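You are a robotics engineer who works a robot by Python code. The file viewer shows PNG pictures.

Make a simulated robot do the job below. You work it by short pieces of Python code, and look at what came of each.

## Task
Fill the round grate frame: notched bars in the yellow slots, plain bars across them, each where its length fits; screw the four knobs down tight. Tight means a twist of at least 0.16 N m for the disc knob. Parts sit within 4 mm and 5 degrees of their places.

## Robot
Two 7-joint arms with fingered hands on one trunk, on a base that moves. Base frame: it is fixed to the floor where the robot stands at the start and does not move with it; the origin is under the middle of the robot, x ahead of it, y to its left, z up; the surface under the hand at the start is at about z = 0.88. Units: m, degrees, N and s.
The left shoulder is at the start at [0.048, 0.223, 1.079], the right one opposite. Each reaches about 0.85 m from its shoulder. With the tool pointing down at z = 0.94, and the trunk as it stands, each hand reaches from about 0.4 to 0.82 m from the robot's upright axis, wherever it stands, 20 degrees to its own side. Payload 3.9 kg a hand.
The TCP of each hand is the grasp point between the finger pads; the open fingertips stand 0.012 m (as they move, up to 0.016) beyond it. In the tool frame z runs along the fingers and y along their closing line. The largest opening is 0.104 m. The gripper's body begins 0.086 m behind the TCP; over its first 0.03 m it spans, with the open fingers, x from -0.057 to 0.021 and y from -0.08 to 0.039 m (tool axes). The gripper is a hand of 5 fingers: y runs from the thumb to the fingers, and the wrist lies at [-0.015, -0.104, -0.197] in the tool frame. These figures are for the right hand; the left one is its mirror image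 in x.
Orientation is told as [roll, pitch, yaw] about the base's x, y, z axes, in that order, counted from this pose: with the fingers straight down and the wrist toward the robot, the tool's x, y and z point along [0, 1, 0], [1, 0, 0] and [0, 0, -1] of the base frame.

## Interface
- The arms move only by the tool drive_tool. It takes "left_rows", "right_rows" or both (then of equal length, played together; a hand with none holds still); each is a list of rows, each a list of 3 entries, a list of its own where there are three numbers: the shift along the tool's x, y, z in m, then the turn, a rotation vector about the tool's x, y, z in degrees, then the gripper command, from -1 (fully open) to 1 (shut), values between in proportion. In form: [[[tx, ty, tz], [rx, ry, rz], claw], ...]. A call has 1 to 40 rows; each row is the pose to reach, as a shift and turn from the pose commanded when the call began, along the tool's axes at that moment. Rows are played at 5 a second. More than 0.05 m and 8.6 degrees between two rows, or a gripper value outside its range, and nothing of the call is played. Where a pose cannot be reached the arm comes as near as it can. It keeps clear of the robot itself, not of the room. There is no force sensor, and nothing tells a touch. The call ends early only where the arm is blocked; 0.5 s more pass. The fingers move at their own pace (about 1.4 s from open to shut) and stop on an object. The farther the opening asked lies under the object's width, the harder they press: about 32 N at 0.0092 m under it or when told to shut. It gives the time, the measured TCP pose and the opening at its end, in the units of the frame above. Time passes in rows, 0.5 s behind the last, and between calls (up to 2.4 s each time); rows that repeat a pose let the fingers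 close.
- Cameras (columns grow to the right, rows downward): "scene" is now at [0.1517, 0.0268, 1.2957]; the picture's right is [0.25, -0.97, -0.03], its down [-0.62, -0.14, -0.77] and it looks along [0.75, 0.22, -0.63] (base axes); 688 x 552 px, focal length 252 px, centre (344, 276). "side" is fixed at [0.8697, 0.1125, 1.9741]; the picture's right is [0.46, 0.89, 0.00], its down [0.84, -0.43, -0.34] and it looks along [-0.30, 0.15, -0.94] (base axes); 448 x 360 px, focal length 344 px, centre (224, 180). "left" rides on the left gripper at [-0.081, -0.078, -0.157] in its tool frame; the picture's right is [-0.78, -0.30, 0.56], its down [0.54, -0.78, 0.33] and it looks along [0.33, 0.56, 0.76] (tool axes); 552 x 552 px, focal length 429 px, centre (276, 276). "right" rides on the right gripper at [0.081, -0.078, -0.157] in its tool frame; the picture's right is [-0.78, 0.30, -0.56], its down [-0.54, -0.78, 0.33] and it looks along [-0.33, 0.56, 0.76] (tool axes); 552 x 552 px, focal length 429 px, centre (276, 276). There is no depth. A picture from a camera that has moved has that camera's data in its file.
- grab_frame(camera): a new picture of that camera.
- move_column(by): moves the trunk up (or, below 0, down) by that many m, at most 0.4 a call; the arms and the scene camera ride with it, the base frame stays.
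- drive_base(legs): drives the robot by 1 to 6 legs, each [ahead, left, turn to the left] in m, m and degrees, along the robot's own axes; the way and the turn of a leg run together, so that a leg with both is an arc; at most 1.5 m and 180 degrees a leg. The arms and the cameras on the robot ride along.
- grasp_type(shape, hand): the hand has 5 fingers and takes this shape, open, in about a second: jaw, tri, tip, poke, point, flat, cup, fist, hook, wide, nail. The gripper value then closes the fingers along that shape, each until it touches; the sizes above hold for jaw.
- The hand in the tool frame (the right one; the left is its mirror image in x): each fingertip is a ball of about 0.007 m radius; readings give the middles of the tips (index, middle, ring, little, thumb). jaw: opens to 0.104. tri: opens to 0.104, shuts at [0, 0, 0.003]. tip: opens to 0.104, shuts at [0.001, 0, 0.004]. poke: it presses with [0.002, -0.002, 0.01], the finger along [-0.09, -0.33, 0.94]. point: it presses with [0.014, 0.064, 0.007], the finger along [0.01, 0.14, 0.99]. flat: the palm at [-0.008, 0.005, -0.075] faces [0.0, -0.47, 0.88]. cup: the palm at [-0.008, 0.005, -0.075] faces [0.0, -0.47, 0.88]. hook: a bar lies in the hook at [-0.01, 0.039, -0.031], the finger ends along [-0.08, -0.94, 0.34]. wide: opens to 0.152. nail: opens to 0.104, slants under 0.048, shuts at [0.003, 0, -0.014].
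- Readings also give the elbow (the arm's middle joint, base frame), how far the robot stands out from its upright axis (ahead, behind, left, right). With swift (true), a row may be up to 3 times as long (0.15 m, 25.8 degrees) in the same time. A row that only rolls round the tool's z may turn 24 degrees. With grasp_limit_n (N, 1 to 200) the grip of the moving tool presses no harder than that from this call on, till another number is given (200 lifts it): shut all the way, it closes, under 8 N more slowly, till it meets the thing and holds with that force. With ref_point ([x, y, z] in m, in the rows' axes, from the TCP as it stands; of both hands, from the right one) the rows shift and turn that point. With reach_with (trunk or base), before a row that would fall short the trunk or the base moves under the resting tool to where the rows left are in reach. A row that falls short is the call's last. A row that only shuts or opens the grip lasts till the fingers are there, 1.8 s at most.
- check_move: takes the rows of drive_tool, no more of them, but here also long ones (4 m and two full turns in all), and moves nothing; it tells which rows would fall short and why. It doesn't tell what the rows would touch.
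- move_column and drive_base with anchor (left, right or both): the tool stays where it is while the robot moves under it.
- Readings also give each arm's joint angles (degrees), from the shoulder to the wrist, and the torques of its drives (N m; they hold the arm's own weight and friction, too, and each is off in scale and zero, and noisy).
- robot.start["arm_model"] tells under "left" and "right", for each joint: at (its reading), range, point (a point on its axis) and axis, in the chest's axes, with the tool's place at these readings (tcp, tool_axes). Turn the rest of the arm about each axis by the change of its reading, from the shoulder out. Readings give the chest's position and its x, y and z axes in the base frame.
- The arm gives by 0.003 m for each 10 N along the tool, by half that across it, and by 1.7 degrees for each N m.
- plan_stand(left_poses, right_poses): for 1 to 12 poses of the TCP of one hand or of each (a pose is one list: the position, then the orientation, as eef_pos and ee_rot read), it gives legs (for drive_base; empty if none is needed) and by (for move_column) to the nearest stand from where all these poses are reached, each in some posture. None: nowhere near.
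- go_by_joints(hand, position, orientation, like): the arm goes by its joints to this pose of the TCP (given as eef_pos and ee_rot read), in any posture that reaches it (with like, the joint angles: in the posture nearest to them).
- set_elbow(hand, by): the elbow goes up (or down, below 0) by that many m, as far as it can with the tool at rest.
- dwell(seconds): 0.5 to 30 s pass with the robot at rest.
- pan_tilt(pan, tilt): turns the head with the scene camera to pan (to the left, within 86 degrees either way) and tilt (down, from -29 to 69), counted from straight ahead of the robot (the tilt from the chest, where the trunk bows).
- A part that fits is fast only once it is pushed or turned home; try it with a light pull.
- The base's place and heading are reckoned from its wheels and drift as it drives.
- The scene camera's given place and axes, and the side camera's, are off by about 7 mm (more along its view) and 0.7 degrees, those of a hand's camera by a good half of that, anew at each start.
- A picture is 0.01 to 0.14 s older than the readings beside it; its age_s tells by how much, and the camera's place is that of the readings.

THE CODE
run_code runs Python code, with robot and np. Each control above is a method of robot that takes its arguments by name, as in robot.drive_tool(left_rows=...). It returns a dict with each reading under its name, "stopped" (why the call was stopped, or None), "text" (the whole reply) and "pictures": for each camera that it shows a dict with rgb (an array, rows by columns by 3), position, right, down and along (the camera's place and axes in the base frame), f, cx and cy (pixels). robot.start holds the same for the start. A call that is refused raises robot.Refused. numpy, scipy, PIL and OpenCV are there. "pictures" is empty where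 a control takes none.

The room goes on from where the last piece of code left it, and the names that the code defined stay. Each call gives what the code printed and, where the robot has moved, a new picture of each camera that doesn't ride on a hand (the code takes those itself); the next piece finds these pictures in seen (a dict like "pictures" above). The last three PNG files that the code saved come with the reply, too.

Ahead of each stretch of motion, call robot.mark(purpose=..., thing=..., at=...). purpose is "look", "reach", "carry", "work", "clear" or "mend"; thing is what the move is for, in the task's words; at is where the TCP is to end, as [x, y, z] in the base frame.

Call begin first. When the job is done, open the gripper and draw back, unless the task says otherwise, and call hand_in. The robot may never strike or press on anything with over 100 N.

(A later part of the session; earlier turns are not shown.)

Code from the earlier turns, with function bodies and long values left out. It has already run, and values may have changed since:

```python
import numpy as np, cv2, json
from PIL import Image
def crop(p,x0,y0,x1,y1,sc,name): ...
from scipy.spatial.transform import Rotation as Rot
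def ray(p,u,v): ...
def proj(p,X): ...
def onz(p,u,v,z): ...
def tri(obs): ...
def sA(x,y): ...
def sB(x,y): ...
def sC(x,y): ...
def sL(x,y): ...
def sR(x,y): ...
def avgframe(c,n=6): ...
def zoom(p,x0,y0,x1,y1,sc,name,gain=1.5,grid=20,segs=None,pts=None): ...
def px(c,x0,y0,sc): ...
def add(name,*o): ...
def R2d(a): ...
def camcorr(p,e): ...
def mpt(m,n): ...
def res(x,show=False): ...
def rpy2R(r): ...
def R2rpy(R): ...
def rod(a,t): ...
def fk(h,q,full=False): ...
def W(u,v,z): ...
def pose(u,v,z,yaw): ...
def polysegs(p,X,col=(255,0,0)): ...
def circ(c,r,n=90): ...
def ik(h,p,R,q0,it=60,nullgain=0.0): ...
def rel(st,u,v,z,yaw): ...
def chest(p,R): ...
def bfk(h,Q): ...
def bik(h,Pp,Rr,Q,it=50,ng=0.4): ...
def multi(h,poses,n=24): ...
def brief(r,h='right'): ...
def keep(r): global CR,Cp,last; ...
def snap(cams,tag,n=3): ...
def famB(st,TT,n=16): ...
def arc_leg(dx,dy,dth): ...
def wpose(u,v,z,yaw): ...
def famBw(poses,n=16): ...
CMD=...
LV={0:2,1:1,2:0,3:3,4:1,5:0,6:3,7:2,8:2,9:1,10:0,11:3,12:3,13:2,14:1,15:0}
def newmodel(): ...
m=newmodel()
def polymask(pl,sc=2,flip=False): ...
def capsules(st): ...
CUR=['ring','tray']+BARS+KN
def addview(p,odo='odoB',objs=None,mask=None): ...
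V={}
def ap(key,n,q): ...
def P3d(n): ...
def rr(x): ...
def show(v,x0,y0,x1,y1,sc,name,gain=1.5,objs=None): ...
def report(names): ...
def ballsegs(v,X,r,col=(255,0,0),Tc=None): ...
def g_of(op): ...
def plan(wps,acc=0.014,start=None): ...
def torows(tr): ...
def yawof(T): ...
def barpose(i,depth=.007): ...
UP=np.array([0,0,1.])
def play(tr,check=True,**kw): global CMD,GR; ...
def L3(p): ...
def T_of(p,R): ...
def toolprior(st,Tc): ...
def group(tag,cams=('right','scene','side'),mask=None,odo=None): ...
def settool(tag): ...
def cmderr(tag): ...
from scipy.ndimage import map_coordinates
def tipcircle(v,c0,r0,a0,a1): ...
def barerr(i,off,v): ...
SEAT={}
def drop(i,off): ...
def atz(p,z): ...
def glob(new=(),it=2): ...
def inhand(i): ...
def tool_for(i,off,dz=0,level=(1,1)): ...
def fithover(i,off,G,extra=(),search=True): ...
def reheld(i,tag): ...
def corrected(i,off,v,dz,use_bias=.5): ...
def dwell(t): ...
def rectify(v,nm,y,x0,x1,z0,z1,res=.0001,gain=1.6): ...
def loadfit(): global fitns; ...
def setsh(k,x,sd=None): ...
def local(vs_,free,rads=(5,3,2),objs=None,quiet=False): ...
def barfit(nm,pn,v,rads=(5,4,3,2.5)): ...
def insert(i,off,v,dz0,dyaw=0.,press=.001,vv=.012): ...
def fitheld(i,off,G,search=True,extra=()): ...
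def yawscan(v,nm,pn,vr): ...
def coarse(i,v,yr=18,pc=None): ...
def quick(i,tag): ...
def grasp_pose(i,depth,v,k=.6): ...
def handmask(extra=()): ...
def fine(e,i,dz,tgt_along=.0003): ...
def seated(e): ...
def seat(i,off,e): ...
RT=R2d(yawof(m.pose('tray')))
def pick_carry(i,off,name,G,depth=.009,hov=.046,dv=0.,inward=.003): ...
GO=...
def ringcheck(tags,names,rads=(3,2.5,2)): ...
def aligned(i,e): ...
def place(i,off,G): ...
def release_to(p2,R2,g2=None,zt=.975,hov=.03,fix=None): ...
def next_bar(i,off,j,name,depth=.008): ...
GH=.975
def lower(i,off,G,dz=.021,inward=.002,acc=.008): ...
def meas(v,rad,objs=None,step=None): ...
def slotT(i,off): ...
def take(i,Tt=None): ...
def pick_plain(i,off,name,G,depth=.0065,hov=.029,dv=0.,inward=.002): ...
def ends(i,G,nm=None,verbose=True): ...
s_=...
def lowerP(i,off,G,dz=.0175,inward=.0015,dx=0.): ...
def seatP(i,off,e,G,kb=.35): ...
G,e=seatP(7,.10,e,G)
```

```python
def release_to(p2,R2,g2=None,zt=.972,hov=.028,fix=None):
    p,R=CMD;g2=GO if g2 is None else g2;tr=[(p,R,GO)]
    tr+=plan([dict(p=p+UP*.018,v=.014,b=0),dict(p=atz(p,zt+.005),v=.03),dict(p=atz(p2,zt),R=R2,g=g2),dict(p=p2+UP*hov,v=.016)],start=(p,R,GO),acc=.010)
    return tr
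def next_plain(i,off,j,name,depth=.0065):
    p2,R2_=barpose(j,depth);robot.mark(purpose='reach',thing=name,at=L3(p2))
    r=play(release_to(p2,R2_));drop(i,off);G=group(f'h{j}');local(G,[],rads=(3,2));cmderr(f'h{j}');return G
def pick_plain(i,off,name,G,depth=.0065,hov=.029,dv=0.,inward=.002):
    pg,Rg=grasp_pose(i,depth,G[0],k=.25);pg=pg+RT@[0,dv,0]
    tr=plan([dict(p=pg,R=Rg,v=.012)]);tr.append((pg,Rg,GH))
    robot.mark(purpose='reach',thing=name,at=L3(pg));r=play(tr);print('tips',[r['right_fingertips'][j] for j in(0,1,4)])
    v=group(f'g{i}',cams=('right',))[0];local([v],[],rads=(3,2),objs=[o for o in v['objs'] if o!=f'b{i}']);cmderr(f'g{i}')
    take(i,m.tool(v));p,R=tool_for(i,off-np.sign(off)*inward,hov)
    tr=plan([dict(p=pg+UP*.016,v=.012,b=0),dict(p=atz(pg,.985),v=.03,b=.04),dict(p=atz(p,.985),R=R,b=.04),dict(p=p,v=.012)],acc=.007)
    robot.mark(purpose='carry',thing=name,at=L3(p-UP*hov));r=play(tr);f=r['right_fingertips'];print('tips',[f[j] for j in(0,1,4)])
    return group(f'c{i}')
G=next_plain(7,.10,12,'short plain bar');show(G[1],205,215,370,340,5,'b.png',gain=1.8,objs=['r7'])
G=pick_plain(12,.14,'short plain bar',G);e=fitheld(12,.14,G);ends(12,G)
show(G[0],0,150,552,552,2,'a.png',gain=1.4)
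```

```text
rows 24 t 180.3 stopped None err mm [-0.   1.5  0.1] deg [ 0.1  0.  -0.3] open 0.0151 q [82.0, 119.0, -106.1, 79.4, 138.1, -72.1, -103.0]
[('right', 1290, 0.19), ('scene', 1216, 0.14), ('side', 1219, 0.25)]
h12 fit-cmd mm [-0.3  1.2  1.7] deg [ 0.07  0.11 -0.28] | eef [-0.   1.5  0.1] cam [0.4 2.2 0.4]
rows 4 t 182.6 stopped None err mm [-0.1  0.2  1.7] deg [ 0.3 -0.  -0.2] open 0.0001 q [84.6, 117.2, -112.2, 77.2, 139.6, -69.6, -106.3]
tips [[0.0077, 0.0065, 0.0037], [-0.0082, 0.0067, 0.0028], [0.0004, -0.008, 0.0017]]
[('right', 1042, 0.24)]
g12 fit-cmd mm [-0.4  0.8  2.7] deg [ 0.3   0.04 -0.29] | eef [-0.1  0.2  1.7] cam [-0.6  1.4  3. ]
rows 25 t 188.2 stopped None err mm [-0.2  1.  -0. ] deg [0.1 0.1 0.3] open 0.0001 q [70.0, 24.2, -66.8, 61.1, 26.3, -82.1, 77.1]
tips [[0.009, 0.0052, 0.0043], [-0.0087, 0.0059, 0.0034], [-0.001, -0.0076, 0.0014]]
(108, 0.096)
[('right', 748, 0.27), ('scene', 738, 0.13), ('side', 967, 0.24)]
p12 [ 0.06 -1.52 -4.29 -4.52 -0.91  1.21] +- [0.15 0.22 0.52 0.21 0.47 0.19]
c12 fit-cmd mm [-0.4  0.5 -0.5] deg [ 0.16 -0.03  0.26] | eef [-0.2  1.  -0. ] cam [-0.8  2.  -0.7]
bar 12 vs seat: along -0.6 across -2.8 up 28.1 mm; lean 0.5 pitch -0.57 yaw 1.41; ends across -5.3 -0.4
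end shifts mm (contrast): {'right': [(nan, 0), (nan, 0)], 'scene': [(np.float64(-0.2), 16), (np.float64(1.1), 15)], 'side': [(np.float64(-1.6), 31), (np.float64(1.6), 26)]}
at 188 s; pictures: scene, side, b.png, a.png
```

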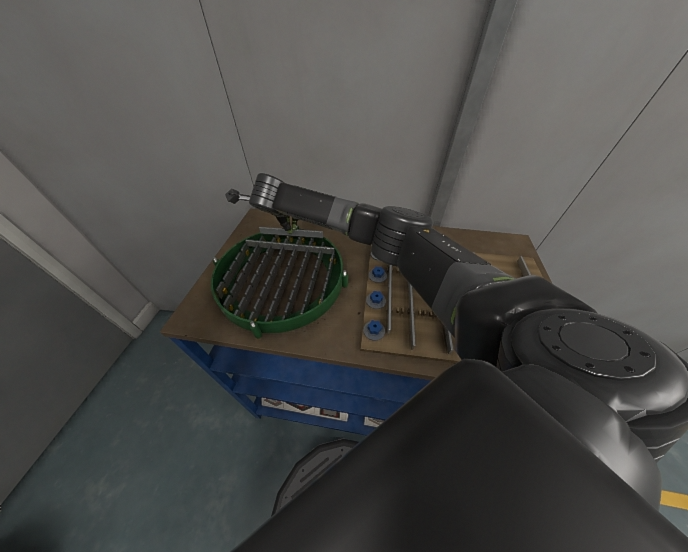

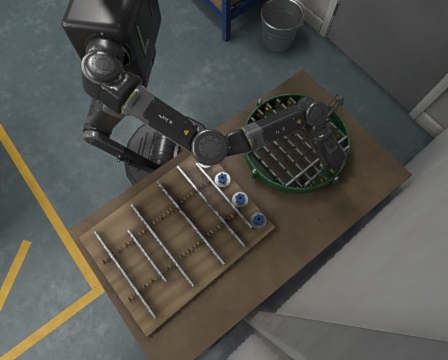

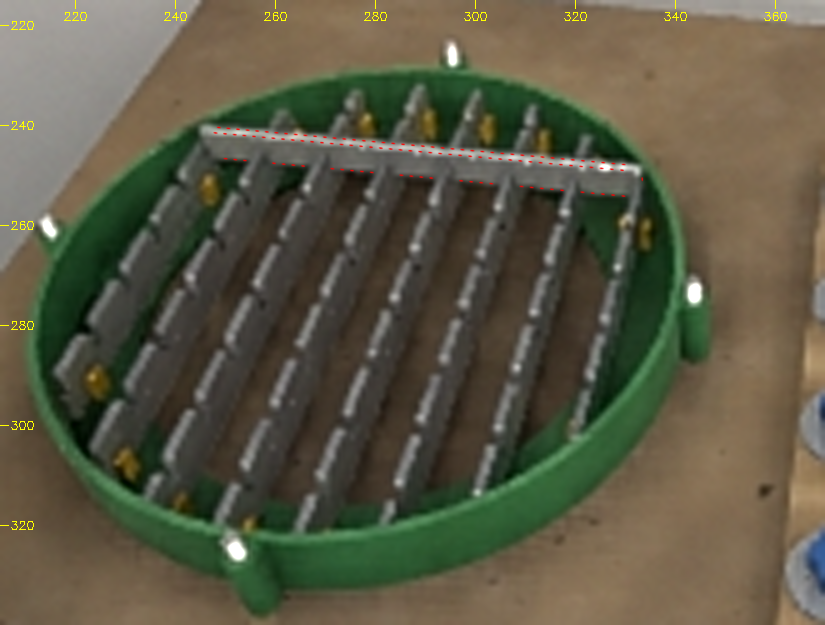

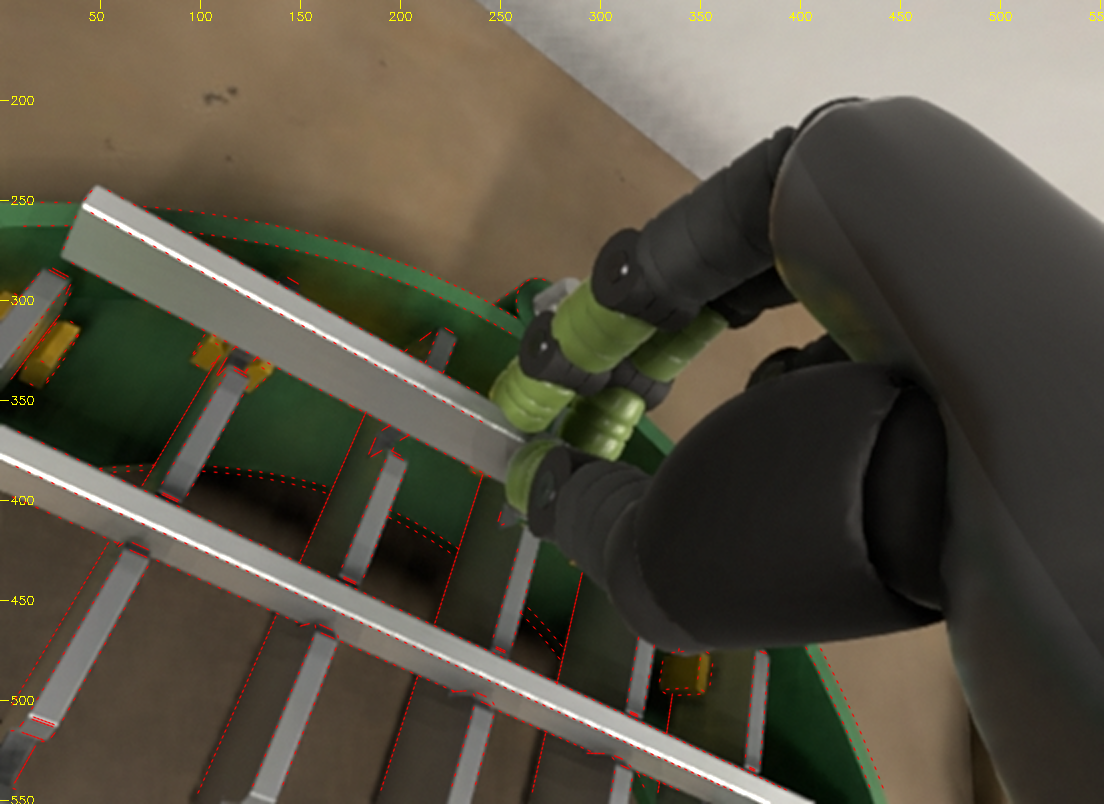

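```python
def corrected(i,off,v,dz,use_bias=.25):
    p,R=tool_for(i,off,dz);T=m.tool(v);c=v['state']['cmd']
    ep=T[:3,3]-c[0];er=Rot.from_matrix(T[:3,:3]@c[1].T).as_rotvec()
    return p-use_bias*ep*[1,1,0],Rot.from_rotvec(-.4*er).as_matrix()@R
def alignedP(i,e):
    L=m.sh('LP'+str(LV[i]));return abs(e[1])+L*abs(np.radians(e[5]))<.0035 and abs(e[0])<.0028 and abs(np.radians(e[4]))*L<.003
def placeP(i,off,G,**kw):
    G,e=lowerP(i,off,G,**kw)
    if not alignedP(i,e):show(G[0],0,150,552,552,2,'a.png',gain=1.4);globals()['G']=G;globals()['e']=e;raise RuntimeError('not aligned')
    G,e=seatP(i,off,e,G);show(G[0],0,150,552,552,2,'a.png',gain=1.4)
    if not seated(e):globals()['G']=G;globals()['e']=e;raise RuntimeError('not seated')
    return G
G=placeP(12,.14,G)
G=next_plain(12,.14,14,'longer plain bar',depth=.007)
G=pick_plain(14,.06,'longer plain bar',G,depth=.007);e=fitheld(14,.06,G,extra=['r7','r12']);ends(14,G)
show(G[0],0,100,552,552,2,'b.png',gain=1.4)
```

```text
rows 4 t 190.3 stopped None err mm [-0.2 -0.9 -0.5] deg [-0.1 -0.4 -0.1] open 0.0001 q [69.9, 23.9, -68.3, 59.7, 26.7, -81.2, 79.3]
(107, 0.083)
[('right', 751, 0.3), ('scene', 736, 0.14), ('side', 970, 0.24)]
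p12 [ 0.04 -1.58 -4.15 -4.48 -0.99  1.19] +- [0.15 0.22 0.53 0.21 0.48 0.19]
d12 fit-cmd mm [-0.8 -1.4  0.4] deg [-0.06 -0.47 -0.12] | eef [-0.2 -0.9 -0.5] cam [-0.8  0.3  2.1]
bar 12 vs seat: along 1.4 across -0.8 up 18.0 mm; lean 0.5 pitch -0.28 yaw -0.25; ends across -0.4 -1.2
end shifts mm (contrast): {'right': [(nan, 0), (nan, 0)], 'scene': [(np.float64(-0.2), 11), (np.float64(1.2), 21)], 'side': [(np.float64(-0.0), 25), (np.float64(2.8), 33)]}
tips [[0.009, 0.0052, 0.0043], [-0.0087, 0.0059, 0.0034], [-0.001, -0.0076, 0.0014]]
rows 4 t 191.6 stopped None err mm [-1.4 -0.6  1.7] deg [-0.2 -0.4 -0.3] open 0.0001 q [68.5, 23.2, -68.4, 58.1, 25.7, -79.5, 79.9]
(101, 0.1)
[('right', 797, 0.33), ('scene', 671, 0.13), ('side', 985, 0.24)]
p12 [ 0.05 -1.64 -3.95 -4.47 -1.63  1.07] +- [0.16 0.23 0.56 0.23 0.59 0.24]
s12 fit-cmd mm [-1.2 -1.3  0.9] deg [-0.08 -0.54 -0.28] | eef [-1.4 -0.6  1.7] cam [-1.5  0.5  1.4]
bar 12 vs seat: along 0.8 across -1.1 up 0.8 mm; lean 0.5 pitch -0.93 yaw -0.44; ends across -0.4 -1.9
end shifts mm (contrast): {'right': [(nan, 0), (nan, 0)], 'scene': [(np.float64(0.5), 8), (np.float64(1.7), 26)], 'side': [(np.float64(-0.9), 37), (np.float64(1.2), 27)]}
[18.33, 0.96, 7.13, 1.75, -1.06, 0.11, 0.04]
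rows 25 t 198.0 stopped None err mm [-1.5 -3.4  0.7] deg [ 0.2  0.1 -0.1] open 0.0126 q [83.3, 117.7, -108.3, 66.4, 140.4, -80.2, -111.8]
[('right', 1081, 0.24), ('scene', 1282, 0.14), ('side', 1290, 0.25)]
h14 fit-cmd mm [-0.7 -2.3  1.2] deg [ 0.22  0.17 -0.05] | eef [-1.5 -3.4  0.7] cam [ 0.1 -1.8  0.3]
rows 4 t 200.5 stopped None err mm [-1.1 -1.3 -0.7] deg [ 0.2  0.2 -0.1] open 0.0012 q [86.7, 115.9, -115.2, 64.3, 141.9, -77.8, -114.7]
tips [[0.0091, 0.0078, 0.0041], [-0.0096, 0.0072, 0.0027], [-0.0001, -0.0055, 0.002]]
[('right', 759, 0.19)]
g14 fit-cmd mm [-0.8 -2.4  1.1] deg [ 0.18  0.28 -0.04] | eef [-1.1 -1.3 -0.7] cam [-0.2 -1.   1.9]
rows 27 t 206.4 stopped None err mm [ 0.1 -0.7  0.4] deg [-0.1  0.3  0.2] open 0.0005 q [63.4, 24.5, -62.6, 78.8, 20.7, -95.9, 83.2]
tips [[0.0079, 0.0062, 0.0043], [-0.0085, 0.0069, 0.003], [-0.0016, -0.0062, 0.0023]]
(105, 0.083)
[('right', 1018, 0.18), ('scene', 530, 0.13), ('side', 1001, 0.23)]
p14 [ 1.07 -0.21 -3.39 -4.97 -0.92  1.8 ] +- [0.69 0.19 0.45 0.3  0.29 0.12]
r7 [ 99.43  -0.88  25.19   0.64   0.06 -89.87] +- [0.31 0.29 0.47 0.3  0.25 0.18]
r12 [138.33  -0.78  24.87   0.64   0.05 -89.88] +- [0.33 0.19 0.39 0.35 0.31 0.28]
c14 fit-cmd mm [-1.  -0.3  1.1] deg [-0.24  0.05  0.29] | eef [ 0.1 -0.7  0.4] cam [-0.5  0.7  3. ]
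bar 14 vs seat: along 0.5 across -2.5 up 30.8 mm; lean -0.1 pitch -1.00 yaw 2.03; ends across -8.2 3.3
end shifts mm (contrast): {'right': [(nan, 0), (nan, 0)], 'scene': [(np.float64(1.3), 8), (np.float64(2.8), 10)], 'side': [(np.float64(1.0), 27), (np.float64(5.2), 13)]}
at 206 s; pictures: scene, side, a.png, b.png
```

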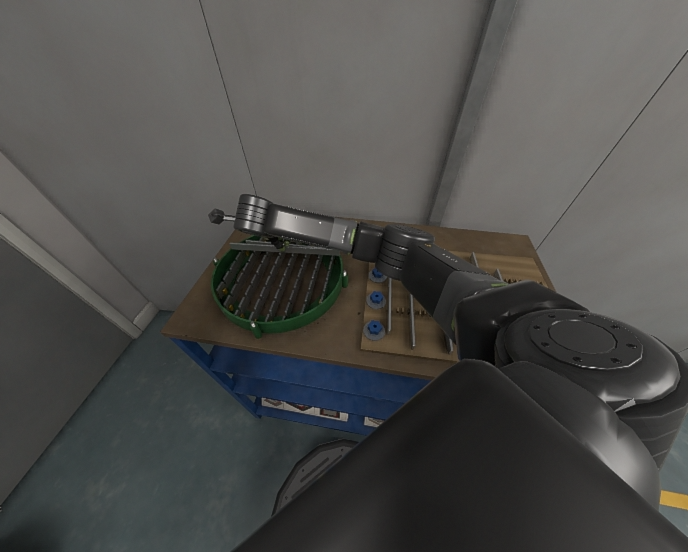

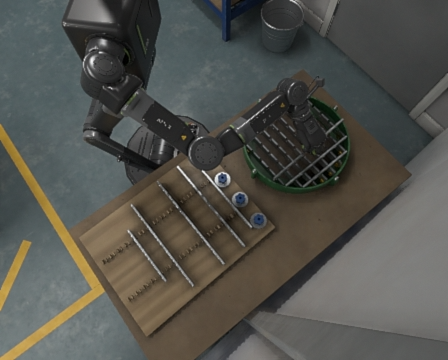

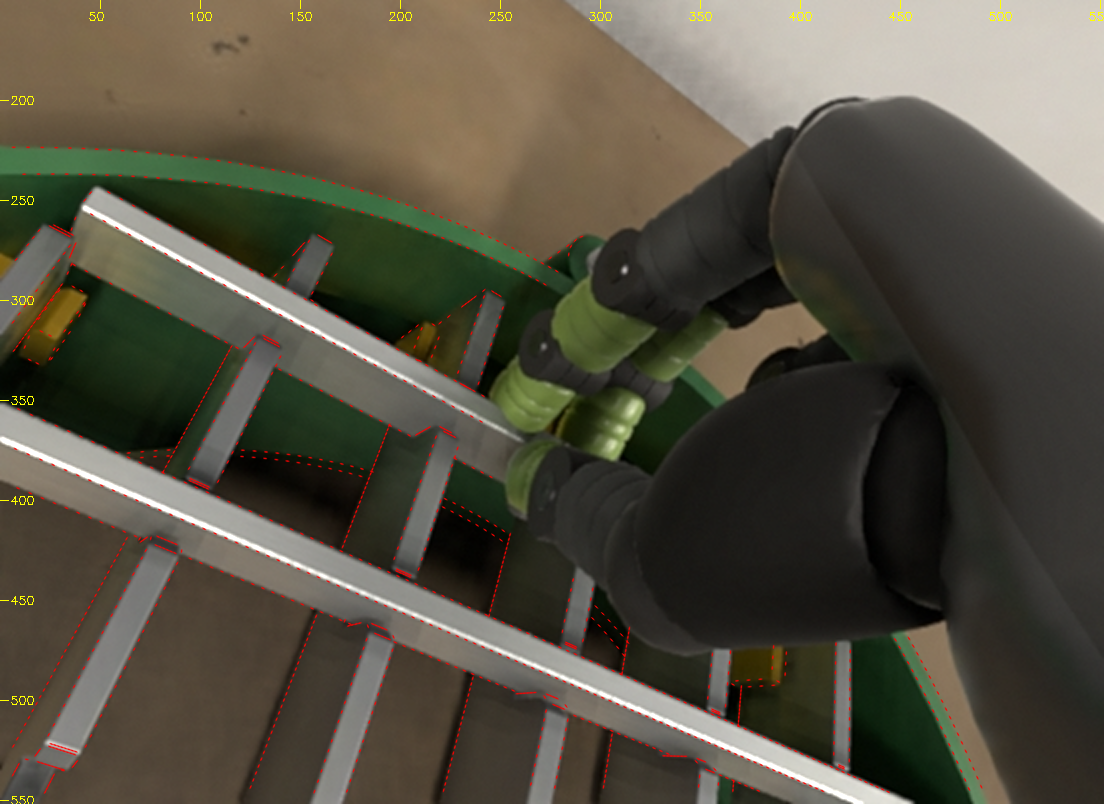

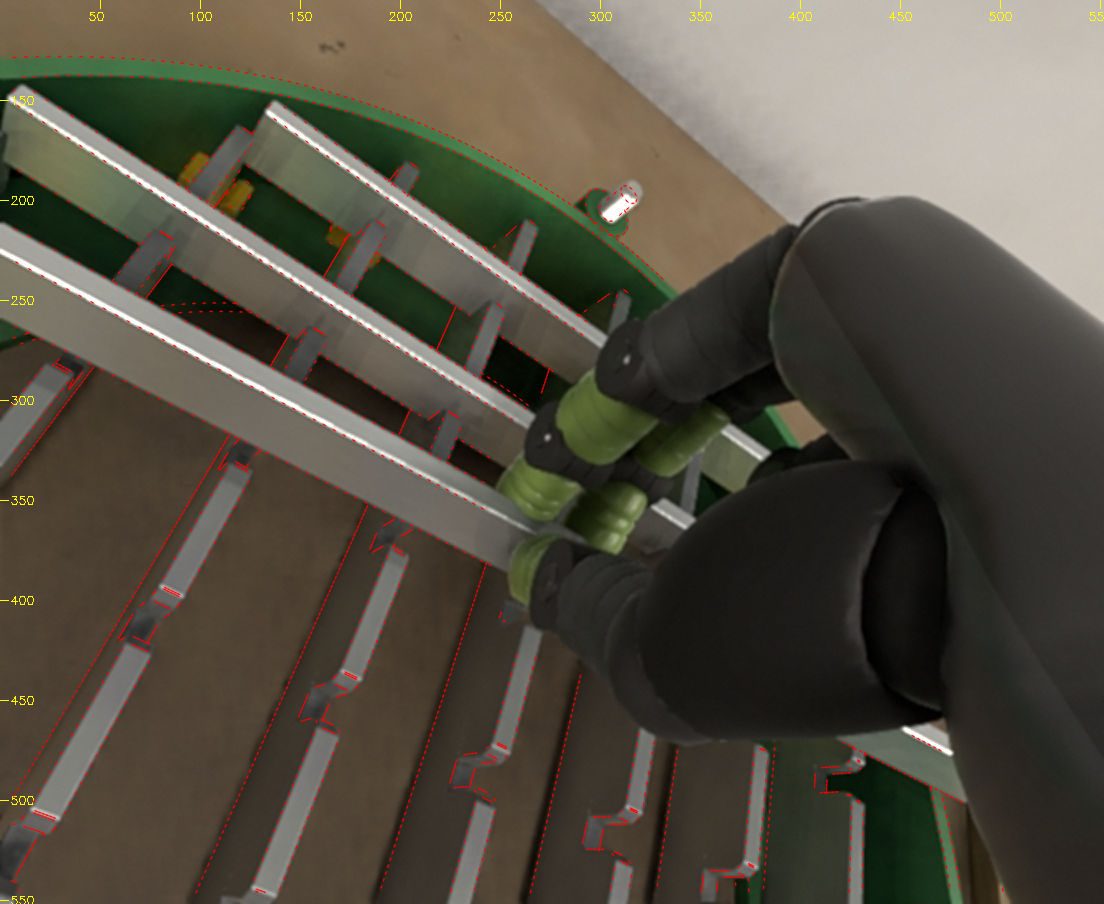

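```python
for n in('r7','r12'):m.sd[n][:]=[.001,.001,.0003,1,.15,.3];m.val[n][2]=m.mu[n][2]
local(G[:1],['r7','r12','p14'],rads=(3,2));report(['r7','r12']);barerr(14,.06,G[0])
def drop(i,off):
    CUR.remove(f'h{i}');e=toe(np.linalg.inv(m.pose('ring'))@slotT(i,off))
    m.addobj(f'r{i}',m.obj[f'b{i}'][0],'ring',e,[.001,.001,.0004,1,.15,.3]);CUR.append(f'r{i}');SEAT[i]=off
G=placeP(14,.06,G,dx=-.0012,inward=.0025)
G=next_plain(14,.06,5,'long plain bar',depth=.007)
G=pick_plain(5,.02,'long plain bar',G,depth=.007,inward=0);e=fitheld(5,.02,G,extra=['r14']);ends(5,G)
show(G[0],0,100,552,552,2,'b.png',gain=1.4);show(G[1],205,220,370,300,7,'c.png',gain=1.7,objs=['h5'])
```

```text
[('right', 1002, 0.18)]
r7 [100.63  -0.24  23.28   0.2    0.03 -89.89] +- [0.23 0.24 0.29 0.27 0.14 0.11]
r12 [139.69  -0.62  23.2    0.19   0.01 -89.94] +- [0.27 0.18 0.29 0.33 0.14 0.15]
bar 14 vs seat: along 0.5 across -2.1 up 30.1 mm; lean -0.0 pitch -1.37 yaw 1.83; ends across -7.3 3.0
rows 5 t 207.9 stopped None err mm [-0.6 -0.8 -1.3] deg [-0.2 -0.1  0. ] open 0.0005 q [62.1, 24.1, -62.4, 77.9, 19.3, -94.9, 85.6]
(105, 0.082)
[('right', 1016, 0.19), ('scene', 481, 0.13), ('side', 999, 0.24)]
p14 [ 1.05 -0.35 -3.01 -4.85 -0.85  1.93] +- [0.7  0.19 0.45 0.31 0.3  0.12]
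d14 fit-cmd mm [-0.9 -1.1  0.3] deg [-0.23 -0.14  0.08] | eef [-0.6 -0.8 -1.3] cam [-0.8 -0.   2.1]
bar 14 vs seat: along -0.3 across -1.3 up 18.8 mm; lean 0.2 pitch 0.28 yaw 0.30; ends across -2.2 -0.5
end shifts mm (contrast): {'right': [(nan, 0), (nan, 0)], 'scene': [(np.float64(2.7), 7), (np.float64(0.6), 8)], 'side': [(np.float64(0.5), 30), (np.float64(1.8), 22)]}
tips [[0.0079, 0.0062, 0.0043], [-0.0085, 0.0069, 0.003], [-0.0016, -0.0062, 0.0023]]
rows 4 t 209.0 stopped None err mm [-0.9 -0.1  1.7] deg [-0.1 -0.2  0.2] open 0.0005 q [60.5, 23.8, -62.8, 76.7, 18.2, -93.0, 86.3]
(85, 0.081)
[('right', 1064, 0.19), ('scene', 460, 0.12), ('side', 989, 0.24)]
p14 [ 1.13 -0.55 -3.1  -6.8  -1.05  1.61] +- [0.67 0.24 0.46 0.94 0.32 0.14]
s14 fit-cmd mm [-0.9 -0.9  1.4] deg [-0.14 -0.2   0.31] | eef [-0.9 -0.1  1.7] cam [-0.7 -0.3  1.4]
bar 14 vs seat: along 0.5 across -1.4 up 1.0 mm; lean -1.7 pitch 0.18 yaw -0.03; ends across -1.3 -1.4
end shifts mm (contrast): {'right': [(nan, 0), (nan, 0)], 'scene': [(np.float64(1.4), 17), (np.float64(-0.6), 7)], 'side': [(np.float64(1.3), 38), (np.float64(1.4), 37)]}
[16.11, 0.41, 7.73, 2.43, -0.94, -0.11, 0.07]
rows 20 t 215.1 stopped None err mm [ 1.4 -0.8  0.8] deg [ 0.  0. -0.] open 0.0145 q [57.0, 109.6, -86.6, 105.3, 136.8, -44.2, -80.0]
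[('right', 1180, 0.21), ('scene', 1217, 0.15), ('side', 1117, 0.24)]
h5 fit-cmd mm [0.2 0.1 0.6] deg [-0.04 -0.04  0.04] | eef [ 1.4 -0.8  0.8] cam [ 0.2  0.8 -0.1]
rows 4 t 217.6 stopped None err mm [-0.  -0.2 -0. ] deg [ 0.  0. -0.] open 0.0004 q [57.0, 107.0, -90.8, 103.6, 138.3, -40.8, -83.5]
tips [[0.0074, 0.0064, 0.0038], [-0.0085, 0.0066, 0.0031], [0.0002, -0.0074, 0.0017]]
[('right', 866, 0.23)]
g5 fit-cmd mm [-0.3  0.7  1. ] deg [-0.05  0.02  0.03] | eef [-0.  -0.2 -0. ] cam [-0.5  0.6  1.2]
rows 22 t 223.2 stopped None err mm [-1.5  0.5 -0.5] deg [-0.3  0.   0.1] open 0.0003 q [58.2, 22.1, -57.8, 85.4, 14.9, -102.6, 83.3]
tips [[0.0074, 0.0064, 0.0038], [-0.009, 0.0066, 0.0029], [-0.0013, -0.0071, 0.002]]
(123, 0.068)
[('right', 1210, 0.18), ('scene', 402, 0.14), ('side', 1021, 0.25)]
p5 [ 0.3  -0.81 -3.36 -5.76  0.55  0.69] +- [0.7  0.19 0.42 0.34 0.27 0.12]
r14 [ 59.65  -0.02  23.83   0.32   0.04 -90.1 ] +- [0.23 0.99 0.29 0.34 0.12 0.1 ]
c5 fit-cmd mm [-0.9 -0.8  0.2] deg [-0.26 -0.06  0.05] | eef [-1.5  0.5 -0.5] cam [-1.4  1.3  0.9]
bar 5 vs seat: along 0.6 across -1.3 up 29.8 mm; lean -0.8 pitch 0.52 yaw 0.81; ends across -3.7 1.1
end shifts mm (contrast): {'right': [(nan, 0), (nan, 0)], 'scene': [(np.float64(5.5), 4), (np.float64(0.0), 0)], 'side': [(np.float64(1.8), 38), (np.float64(-3.7), 15)]}
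at 223 s; pictures: scene, side, a.png, b.png, c.png
```

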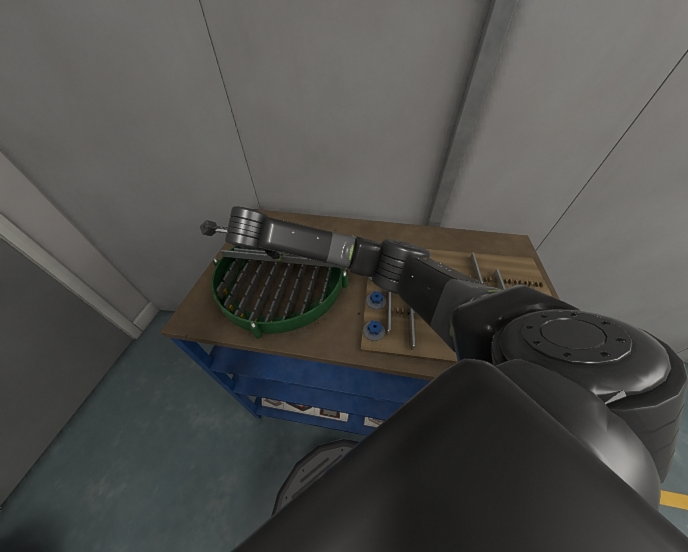

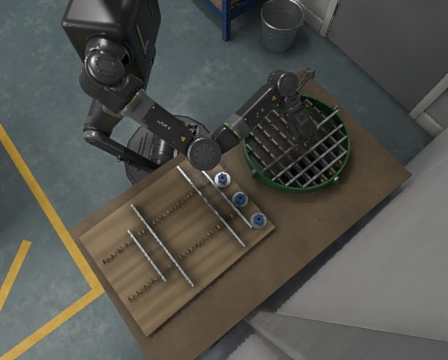

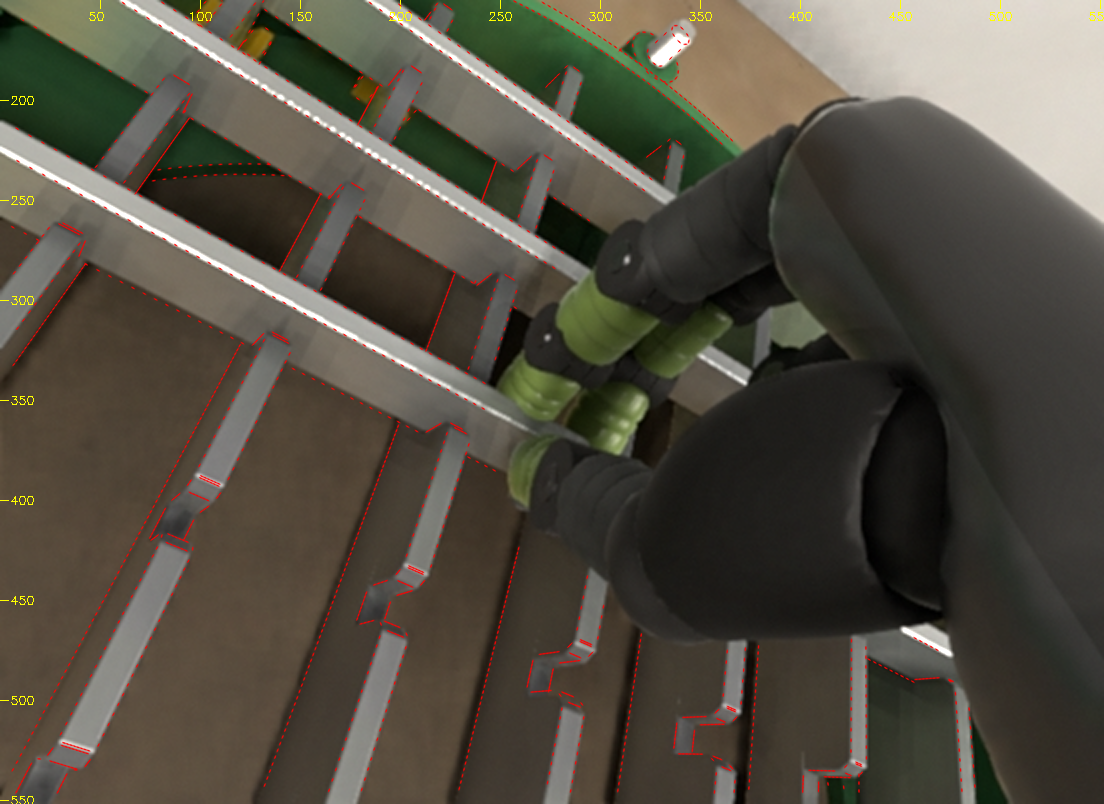

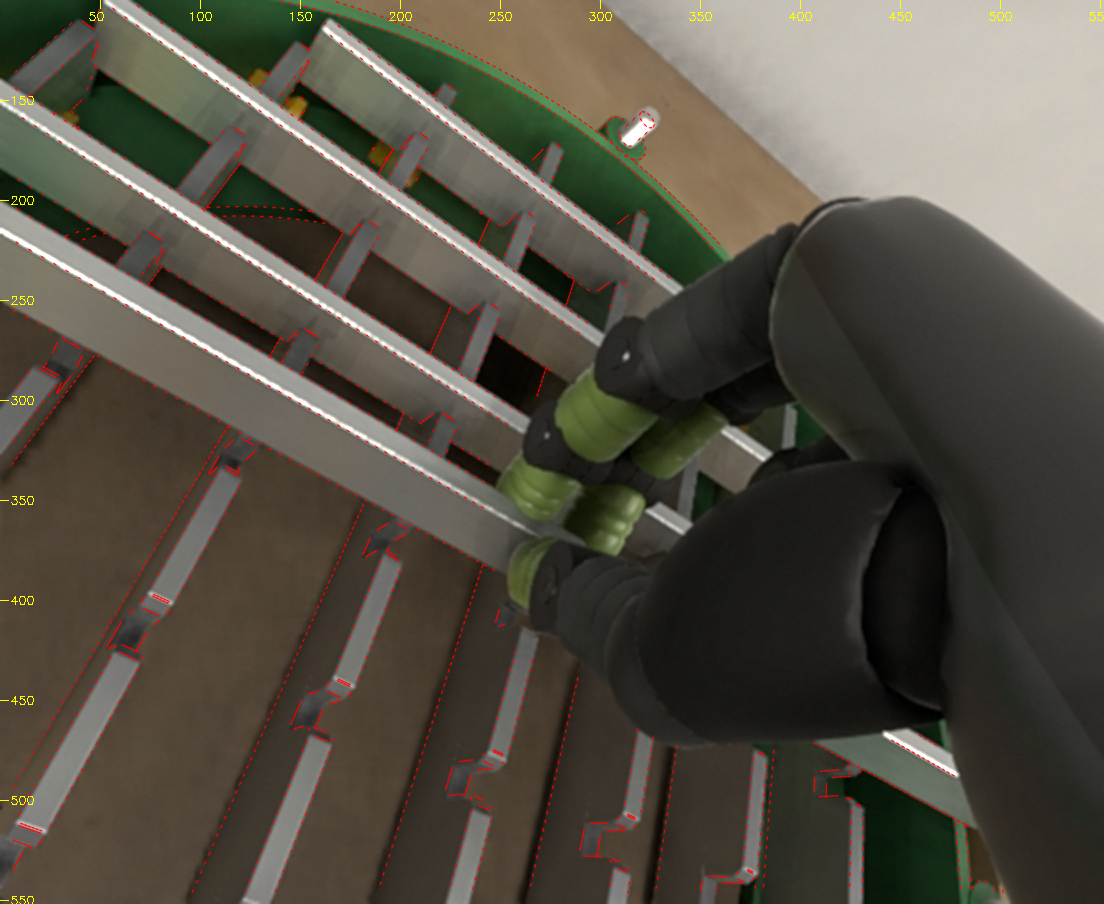

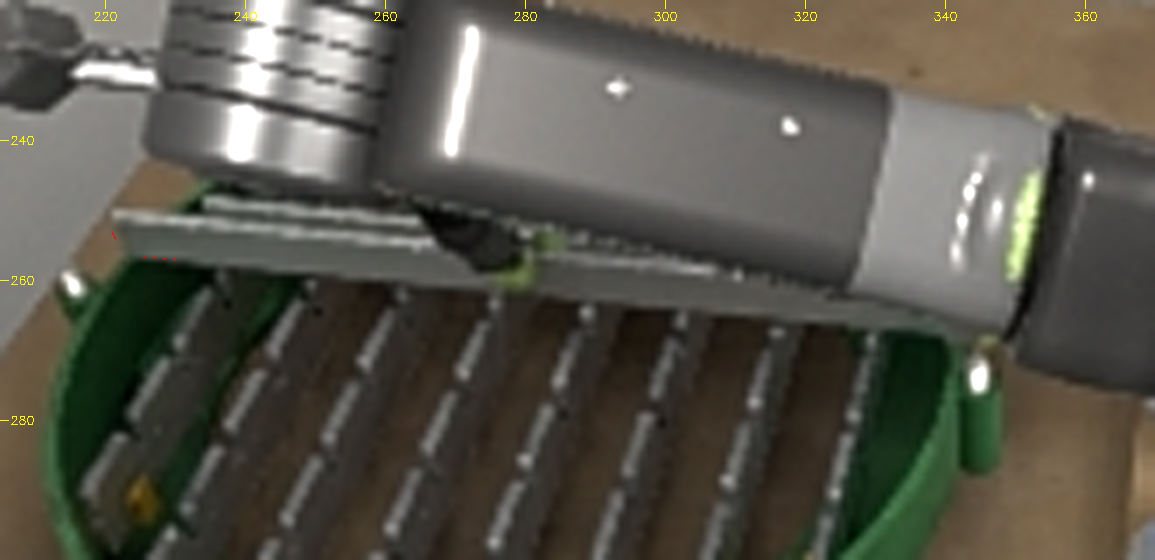

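```python
def endzoom(i,G,name,nm=None):
    nm=nm or f'h{i}';L=m.sh(f'LP{LV[i]}');h=m.sh('hP');th=m.sh('th');tiles=[]
    for v in G[1:]:
        Tl=np.linalg.inv(m.pose(nm,v))@m.cam(v)
        for sg in(-1,1):
            c=m.prj(v,np.array([[sg*L,0,h/2]]),Tl)[0];x0,y0=int(c[0])-9,int(c[1])-9;sc=16
            im=np.ascontiguousarray(np.clip(cv2.resize(v['rgb'][y0:y0+18,x0:x0+18].astype(np.float32),None,fx=sc,fy=sc,interpolation=cv2.INTER_CUBIC)*1.7,0,255).astype(np.uint8))
            q=m.prj(v,np.array([[sg*L,-th,0],[sg*L,th,0],[sg*L,th,h],[sg*L,-th,h]]),Tl);cv2.polylines(im,[np.round(((q-[x0,y0])*sc-.5)*16).astype(np.int32)],True,(255,0,0),1,cv2.LINE_AA,4);tiles.append(im)
    return np.hstack(tiles)
def ends2(i,v,nm=None):
    nm=nm or f'h{i}';L=m.sh(f'LP{LV[i]}');h=m.sh('hP');th=m.sh('th');Tl=np.linalg.inv(m.pose(nm,v))@m.cam(v);im=v['rgb'].astype(np.float32);ds=np.arange(-.010,.01001,.00025);o=[]
    pts=[(0,h)] if v['cam']=='side' else[(-th,z) for z in(.009,.013,.017)]
    for sg in(-1,1):
        pf=0
        for y,z in pts:
            uv=m.prj(v,np.c_[sg*(L+ds),np.full(len(ds),y),np.full(len(ds),z)],Tl)-.5;pf=pf+np.stack([map_coordinates(im[...,c],[uv[:,1],uv[:,0]],order=3) for c in range(3)],1)/len(pts)
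        a=pf[8:20].mean(0);b=pf[-20:-8].mean(0);t=(pf-b)@(a-b)/((a-b)@(a-b));o.append((round(sg*(ds[20]+np.clip(t[20:-20],0,1).sum()*.00025-.000125)*1e3,1),int(np.linalg.norm(a-b))))
    return o
rows=[]
for i,t,nm in((12,'c12','h12_b'),(7,'c7','h7_b'),(14,'c14','h14_b'),(5,'c5','h5')):
    GG=[V[t,c] for c in('right','scene','side')];rows.append(endzoom(i,GG,'',nm));print(t,ends2(i,GG[1],nm),ends2(i,GG[2],nm))
Image.fromarray(np.vstack(rows)).save('a.png')
```

```text
c12 [(np.float64(0.1), 35), (np.float64(0.4), 30)] [(np.float64(-2.3), 99), (np.float64(1.9), 97)]
c7 [(np.float64(-0.0), 17), (np.float64(1.9), 13)] [(np.float64(0.2), 96), (np.float64(2.7), 106)]
c14 [(np.float64(-0.1), 16), (np.float64(2.7), 14)] [(np.float64(-0.3), 84), (np.float64(2.1), 68)]
c5 [(np.float64(1.0), 29), (np.float64(1.7), 9)] [(np.float64(2.0), 129), (np.float64(-0.7), 72)]
at 223 s; pictures: a.png
```

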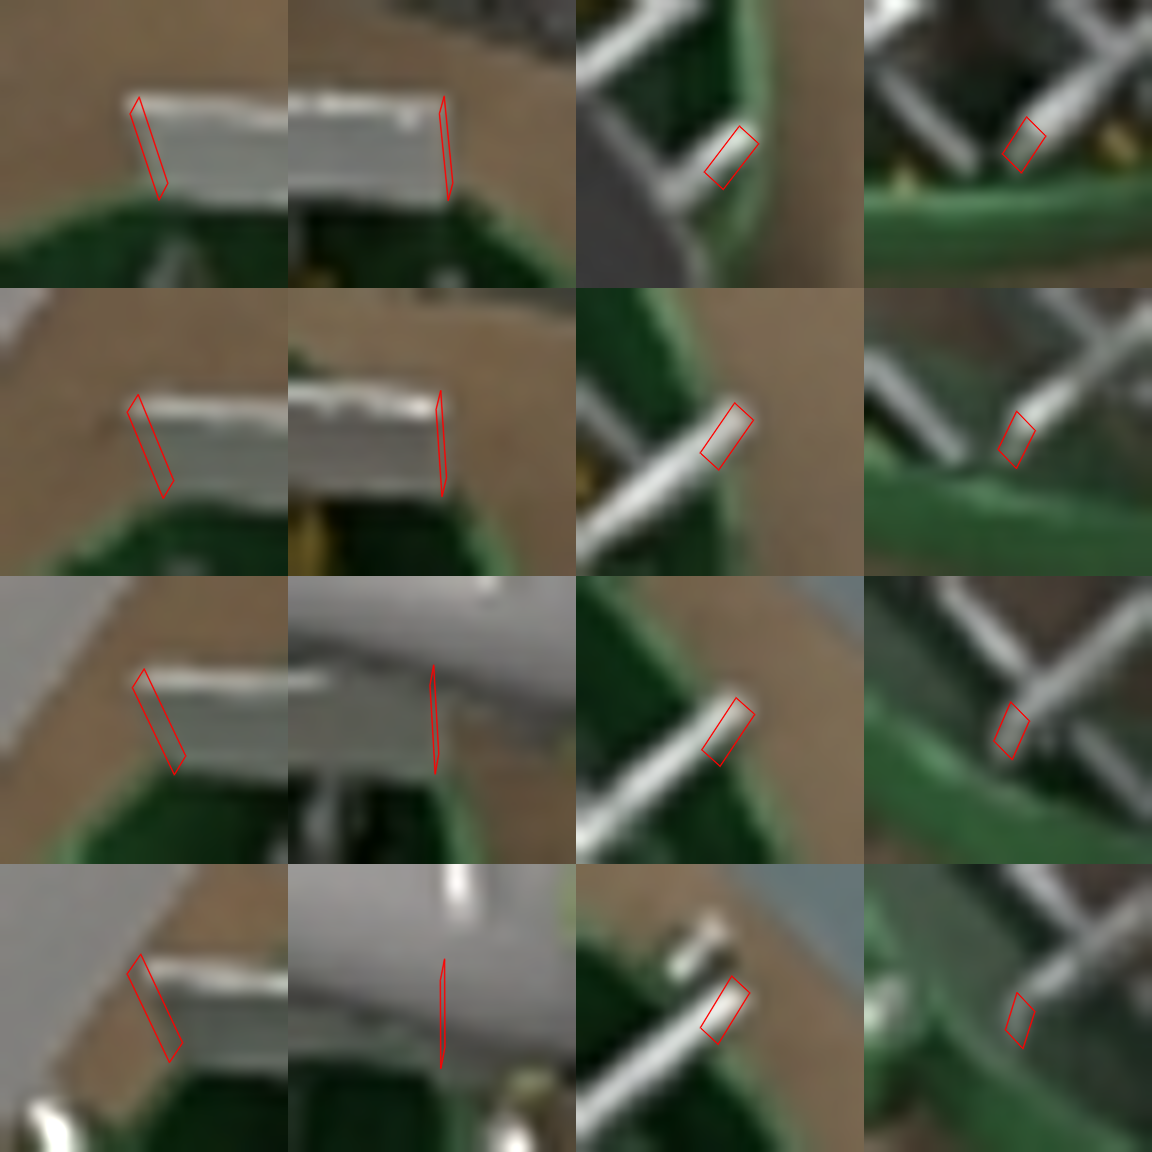

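```python
G=placeP(5,.02,G,dx=-.0005,inward=0)
G=next_plain(5,.02,2,'long plain bar',depth=.007)
pg,Rg=barpose(2,.007);Tt=slotT(2,-.02);p=Tt[:3,3]+UP*.02;R=rpy2R([0,0,yawof(m.pose('ring'))])
for off in(-.02,-.06,-.10,-.14):
    p=slotT(2,off)[:3,3]+UP*.019
    tr=plan([dict(p=pg,R=Rg,v=.012),dict(p=atz(pg,.985),v=.03,b=.04),dict(p=atz(p,.985),R=Rot.from_rotvec(np.radians(5)*slotT(2,off)[:3,0]).as_matrix()@R,b=.04),dict(p=p,v=.012)],acc=.012)
    print(off,len(tr),robot.check_move(right_rows=torows(tr))['text'][:400])
print(last['right_elbow'])
```

```text
rows 4 t 224.3 stopped None err mm [ 0.4  0.2 -0.5] deg [0.1 0.1 0.2] open 0.0003 q [58.1, 21.8, -59.6, 84.0, 14.2, -101.8, 84.8]
(123, 0.066)
[('right', 1231, 0.18), ('scene', 384, 0.13), ('side', 1022, 0.25)]
p5 [ 0.32 -0.95 -3.06 -5.78  0.56  0.63] +- [0.69 0.19 0.43 0.34 0.28 0.13]
d5 fit-cmd mm [ 0.2 -0.8  0.7] deg [-0.07 -0.06  0.07] | eef [ 0.4  0.2 -0.5] cam [0.  0.7 1.9]
bar 5 vs seat: along 0.2 across 0.2 up 18.5 mm; lean 0.0 pitch 0.04 yaw -0.01; ends across 0.2 0.1
end shifts mm (contrast): {'right': [(nan, 0), (nan, 0)], 'scene': [(np.float64(3.0), 7), (np.float64(-3.7), 1)], 'side': [(np.float64(0.6), 25), (np.float64(-5.5), 9)]}
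tips [[0.0074, 0.0064, 0.0038], [-0.009, 0.0066, 0.0029], [-0.0013, -0.0071, 0.002]]
rows 4 t 225.4 stopped None err mm [ 1.4 -1.2  1.2] deg [0.1 0.1 0.2] open 0.0003 q [56.5, 21.7, -60.0, 83.1, 13.1, -100.0, 85.6]
(108, 0.065)
[('right', 1248, 0.17), ('scene', 364, 0.13), ('side', 1011, 0.25)]
p5 [ 0.31 -0.97 -3.14 -6.17  0.49  0.17] +- [0.7  0.21 0.43 0.6  0.28 0.13]
s5 fit-cmd mm [-0.  -1.2  1.5] deg [-0.1  -0.05  0.05] | eef [ 1.4 -1.2  1.2] cam [-1.4 -0.6  1.2]
bar 5 vs seat: along 0.9 across -0.4 up 1.1 mm; lean -0.4 pitch -0.01 yaw -0.44; ends across 1.0 -1.7
end shifts mm (contrast): {'right': [(nan, 0), (nan, 0)], 'scene': [(np.float64(0.5), 19), (np.float64(-0.9), 0)], 'side': [(np.float64(1.3), 29), (np.float64(0.3), 29)]}
[15.35, 1.41, 7.6, 1.96, -1.07, -0.35, 0.06]
rows 20 t 231.3 stopped None err mm [-1.7  0.7  2.1] deg [ 0.  -0.2  0.2] open 0.012 q [39.9, 102.2, -66.5, 110.1, 127.4, -37.3, -62.8]
[('right', 1289, 0.25), ('scene', 1177, 0.15), ('side', 1097, 0.25)]
h2 fit-cmd mm [0.3 0.9 1.9] deg [ 0.1  -0.11  0.17] | eef [-1.7  0.7  2.1] cam [0.8 0.3 2.3]
-0.02 24 every row is in reach
right fingertips at the last pose, as now bent (base frame): [[0.508, 0.557, 0.922], [0.512, 0.539, 0.922], [0.489, 0.519, 0.98], [0.49, 0.507, 0.986], [0.482, 0.543, 0.92]]
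-0.06 24 every row is in reach
right fingertips at the last pose, as now bent (base frame): [[0.468, 0.55, 0.922], [0.473, 0.532, 0.922], [0.45, 0.512, 0.98], [0.45, 0.5, 0.986], [0.442, 0.536, 0.92]]
-0.1 24 every row is in reach
right fingertips at the last pose, as now bent (base frame): [[0.429, 0.542, 0.922], [0.433, 0.525, 0.922], [0.41, 0.504, 0.98], [0.411, 0.492, 0.986], [0.403, 0.529, 0.92]]
-0.14 24 every row is in reach
right fingertips at the last pose, as now bent (base frame): [[0.39, 0.535, 0.922], [0.394, 0.518, 0.922], [0.371, 0.497, 0.98], [0.372, 0.485, 0.986], [0.364, 0.521, 0.92]]
[0.4716, -0.1419, 1.2797]
at 231 s; pictures: scene, side, a.png
```

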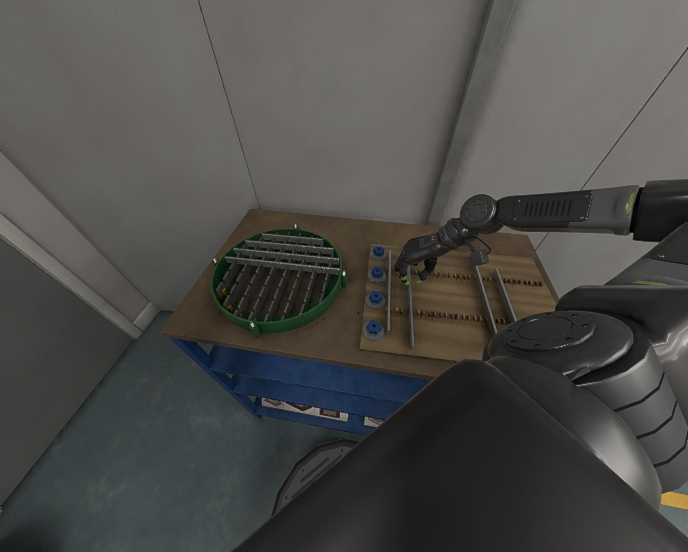

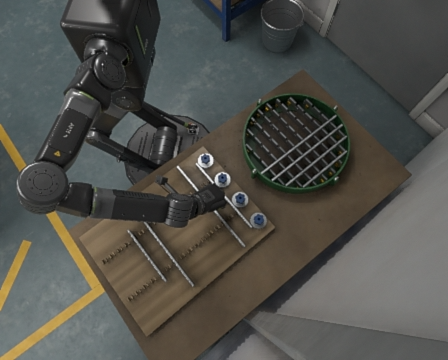

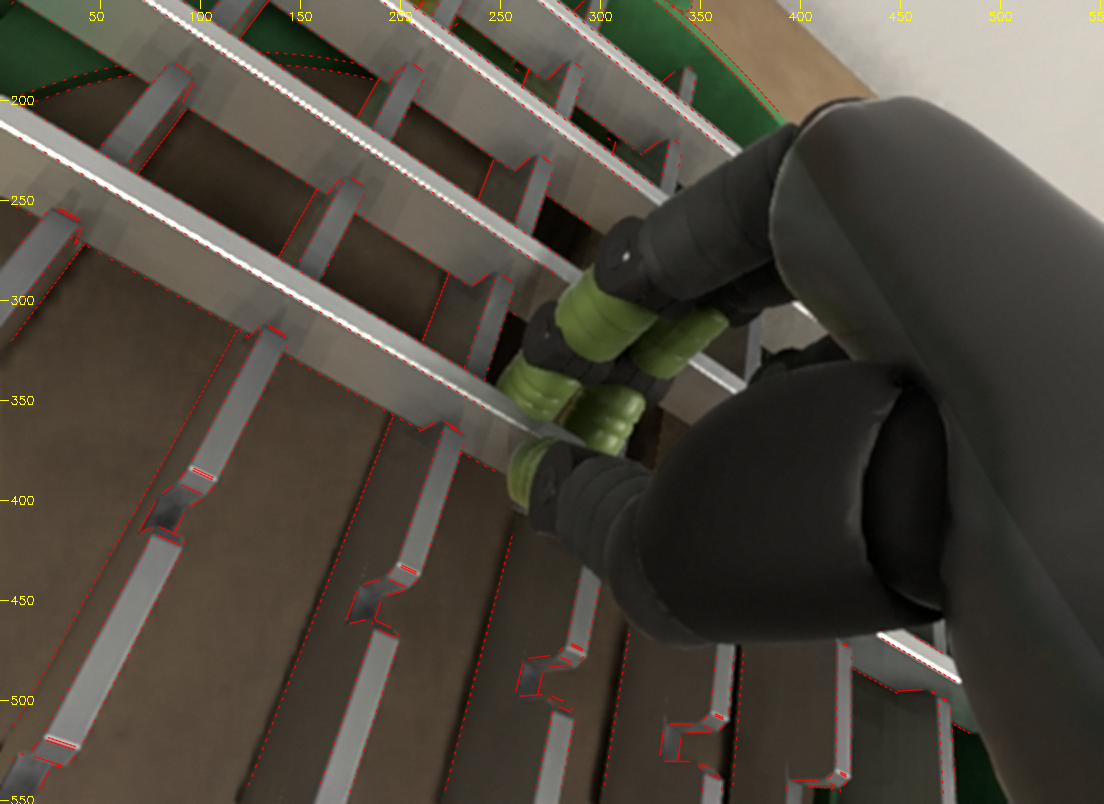

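```python
import inspect
G=pick_plain(2,-.02,'long plain bar',G,depth=.007,inward=0); e=fitheld(2,-.02,G,extra=['r5']); ends(2,G); show(G[0],0,100,552,552,2,'b.png',gain=1.4)
print(e, last['right_joints'] if 'right_joints' in last else [k for k in last.keys()])
```

```text
rows 4 t 233.6 stopped None err mm [-0.5 -0.7  0.1] deg [ 0.  -0.2  0.1] open 0.0002 q [38.7, 99.8, -69.5, 108.5, 127.7, -33.8, -65.6]
tips [[0.0103, 0.0066, 0.0038], [-0.0078, 0.007, 0.0032], [0.0005, -0.0061, 0.0029]]
[('right', 934, 0.24)]
g2 fit-cmd mm [-0.5  0.2  0.8] deg [ 0.07 -0.12  0.12] | eef [-0.5 -0.7  0.1] cam [-0.4 -0.1  1. ]
rows 22 t 238.6 stopped None err mm [ 0.7  1.6 -0.1] deg [-0.3 -0.2  0.3] open 0.0002 q [55.8, 20.1, -57.5, 90.9, 12.3, -108.0, 85.1]
tips [[0.0064, 0.0072, 0.004], [-0.0078, 0.007, 0.0032], [0.0005, -0.0061, 0.0029]]
(138, 0.235)
[('right', 1405, 0.21), ('scene', 322, 0.14), ('side', 1026, 0.26)]
p2 [ 0.3   0.23 -3.92 -4.7   1.71 -0.42] +- [0.67 0.2  0.44 0.33 0.23 0.11]
r5 [ 19.43  -0.04  24.07  -2.29   0.13 -90.29] +- [0.23 0.99 0.28 0.36 0.12 0.09]
c2 fit-cmd mm [0.2 1.  0.8] deg [-0.17 -0.16  0.37] | eef [ 0.7  1.6 -0.1] cam [0.5 2.4 1.5]
bar 2 vs seat: along -1.7 across 1.5 up 30.0 mm; lean 0.4 pitch 1.85 yaw 0.13; ends across 1.1 1.9
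end shifts mm (contrast): {'right': [(nan, 0), (nan, 0)], 'scene': [(np.float64(0.9), 11), (np.float64(-5.5), 2)], 'side': [(np.float64(5.5), 12), (np.float64(5.6), 10)]}
[-0.0017  0.0015  0.03    0.419   1.8466  0.1282] ['stopped', 'text', 'clock', 'left_eef_pos', 'left_ee_rot', 'left_opening', 'left_shape', 'left_fingertips', 'left_joint angles', 'left_joint torques', 'left_elbow', 'right_eef_pos', 'right_ee_rot', 'right_opening', 'right_shape', 'right_fingertips', 'right_joint angles', 'right_joint torques', 'right_elbow', "right joints allow a turn about the tool's z of", 'trunk travel left (down, up)', 'robot x, y, heading', 'stands out', 'chest position', 'chest axes', 'head pan, tilt', 'pictures']
at 239 s; pictures: scene, side, b.png
```

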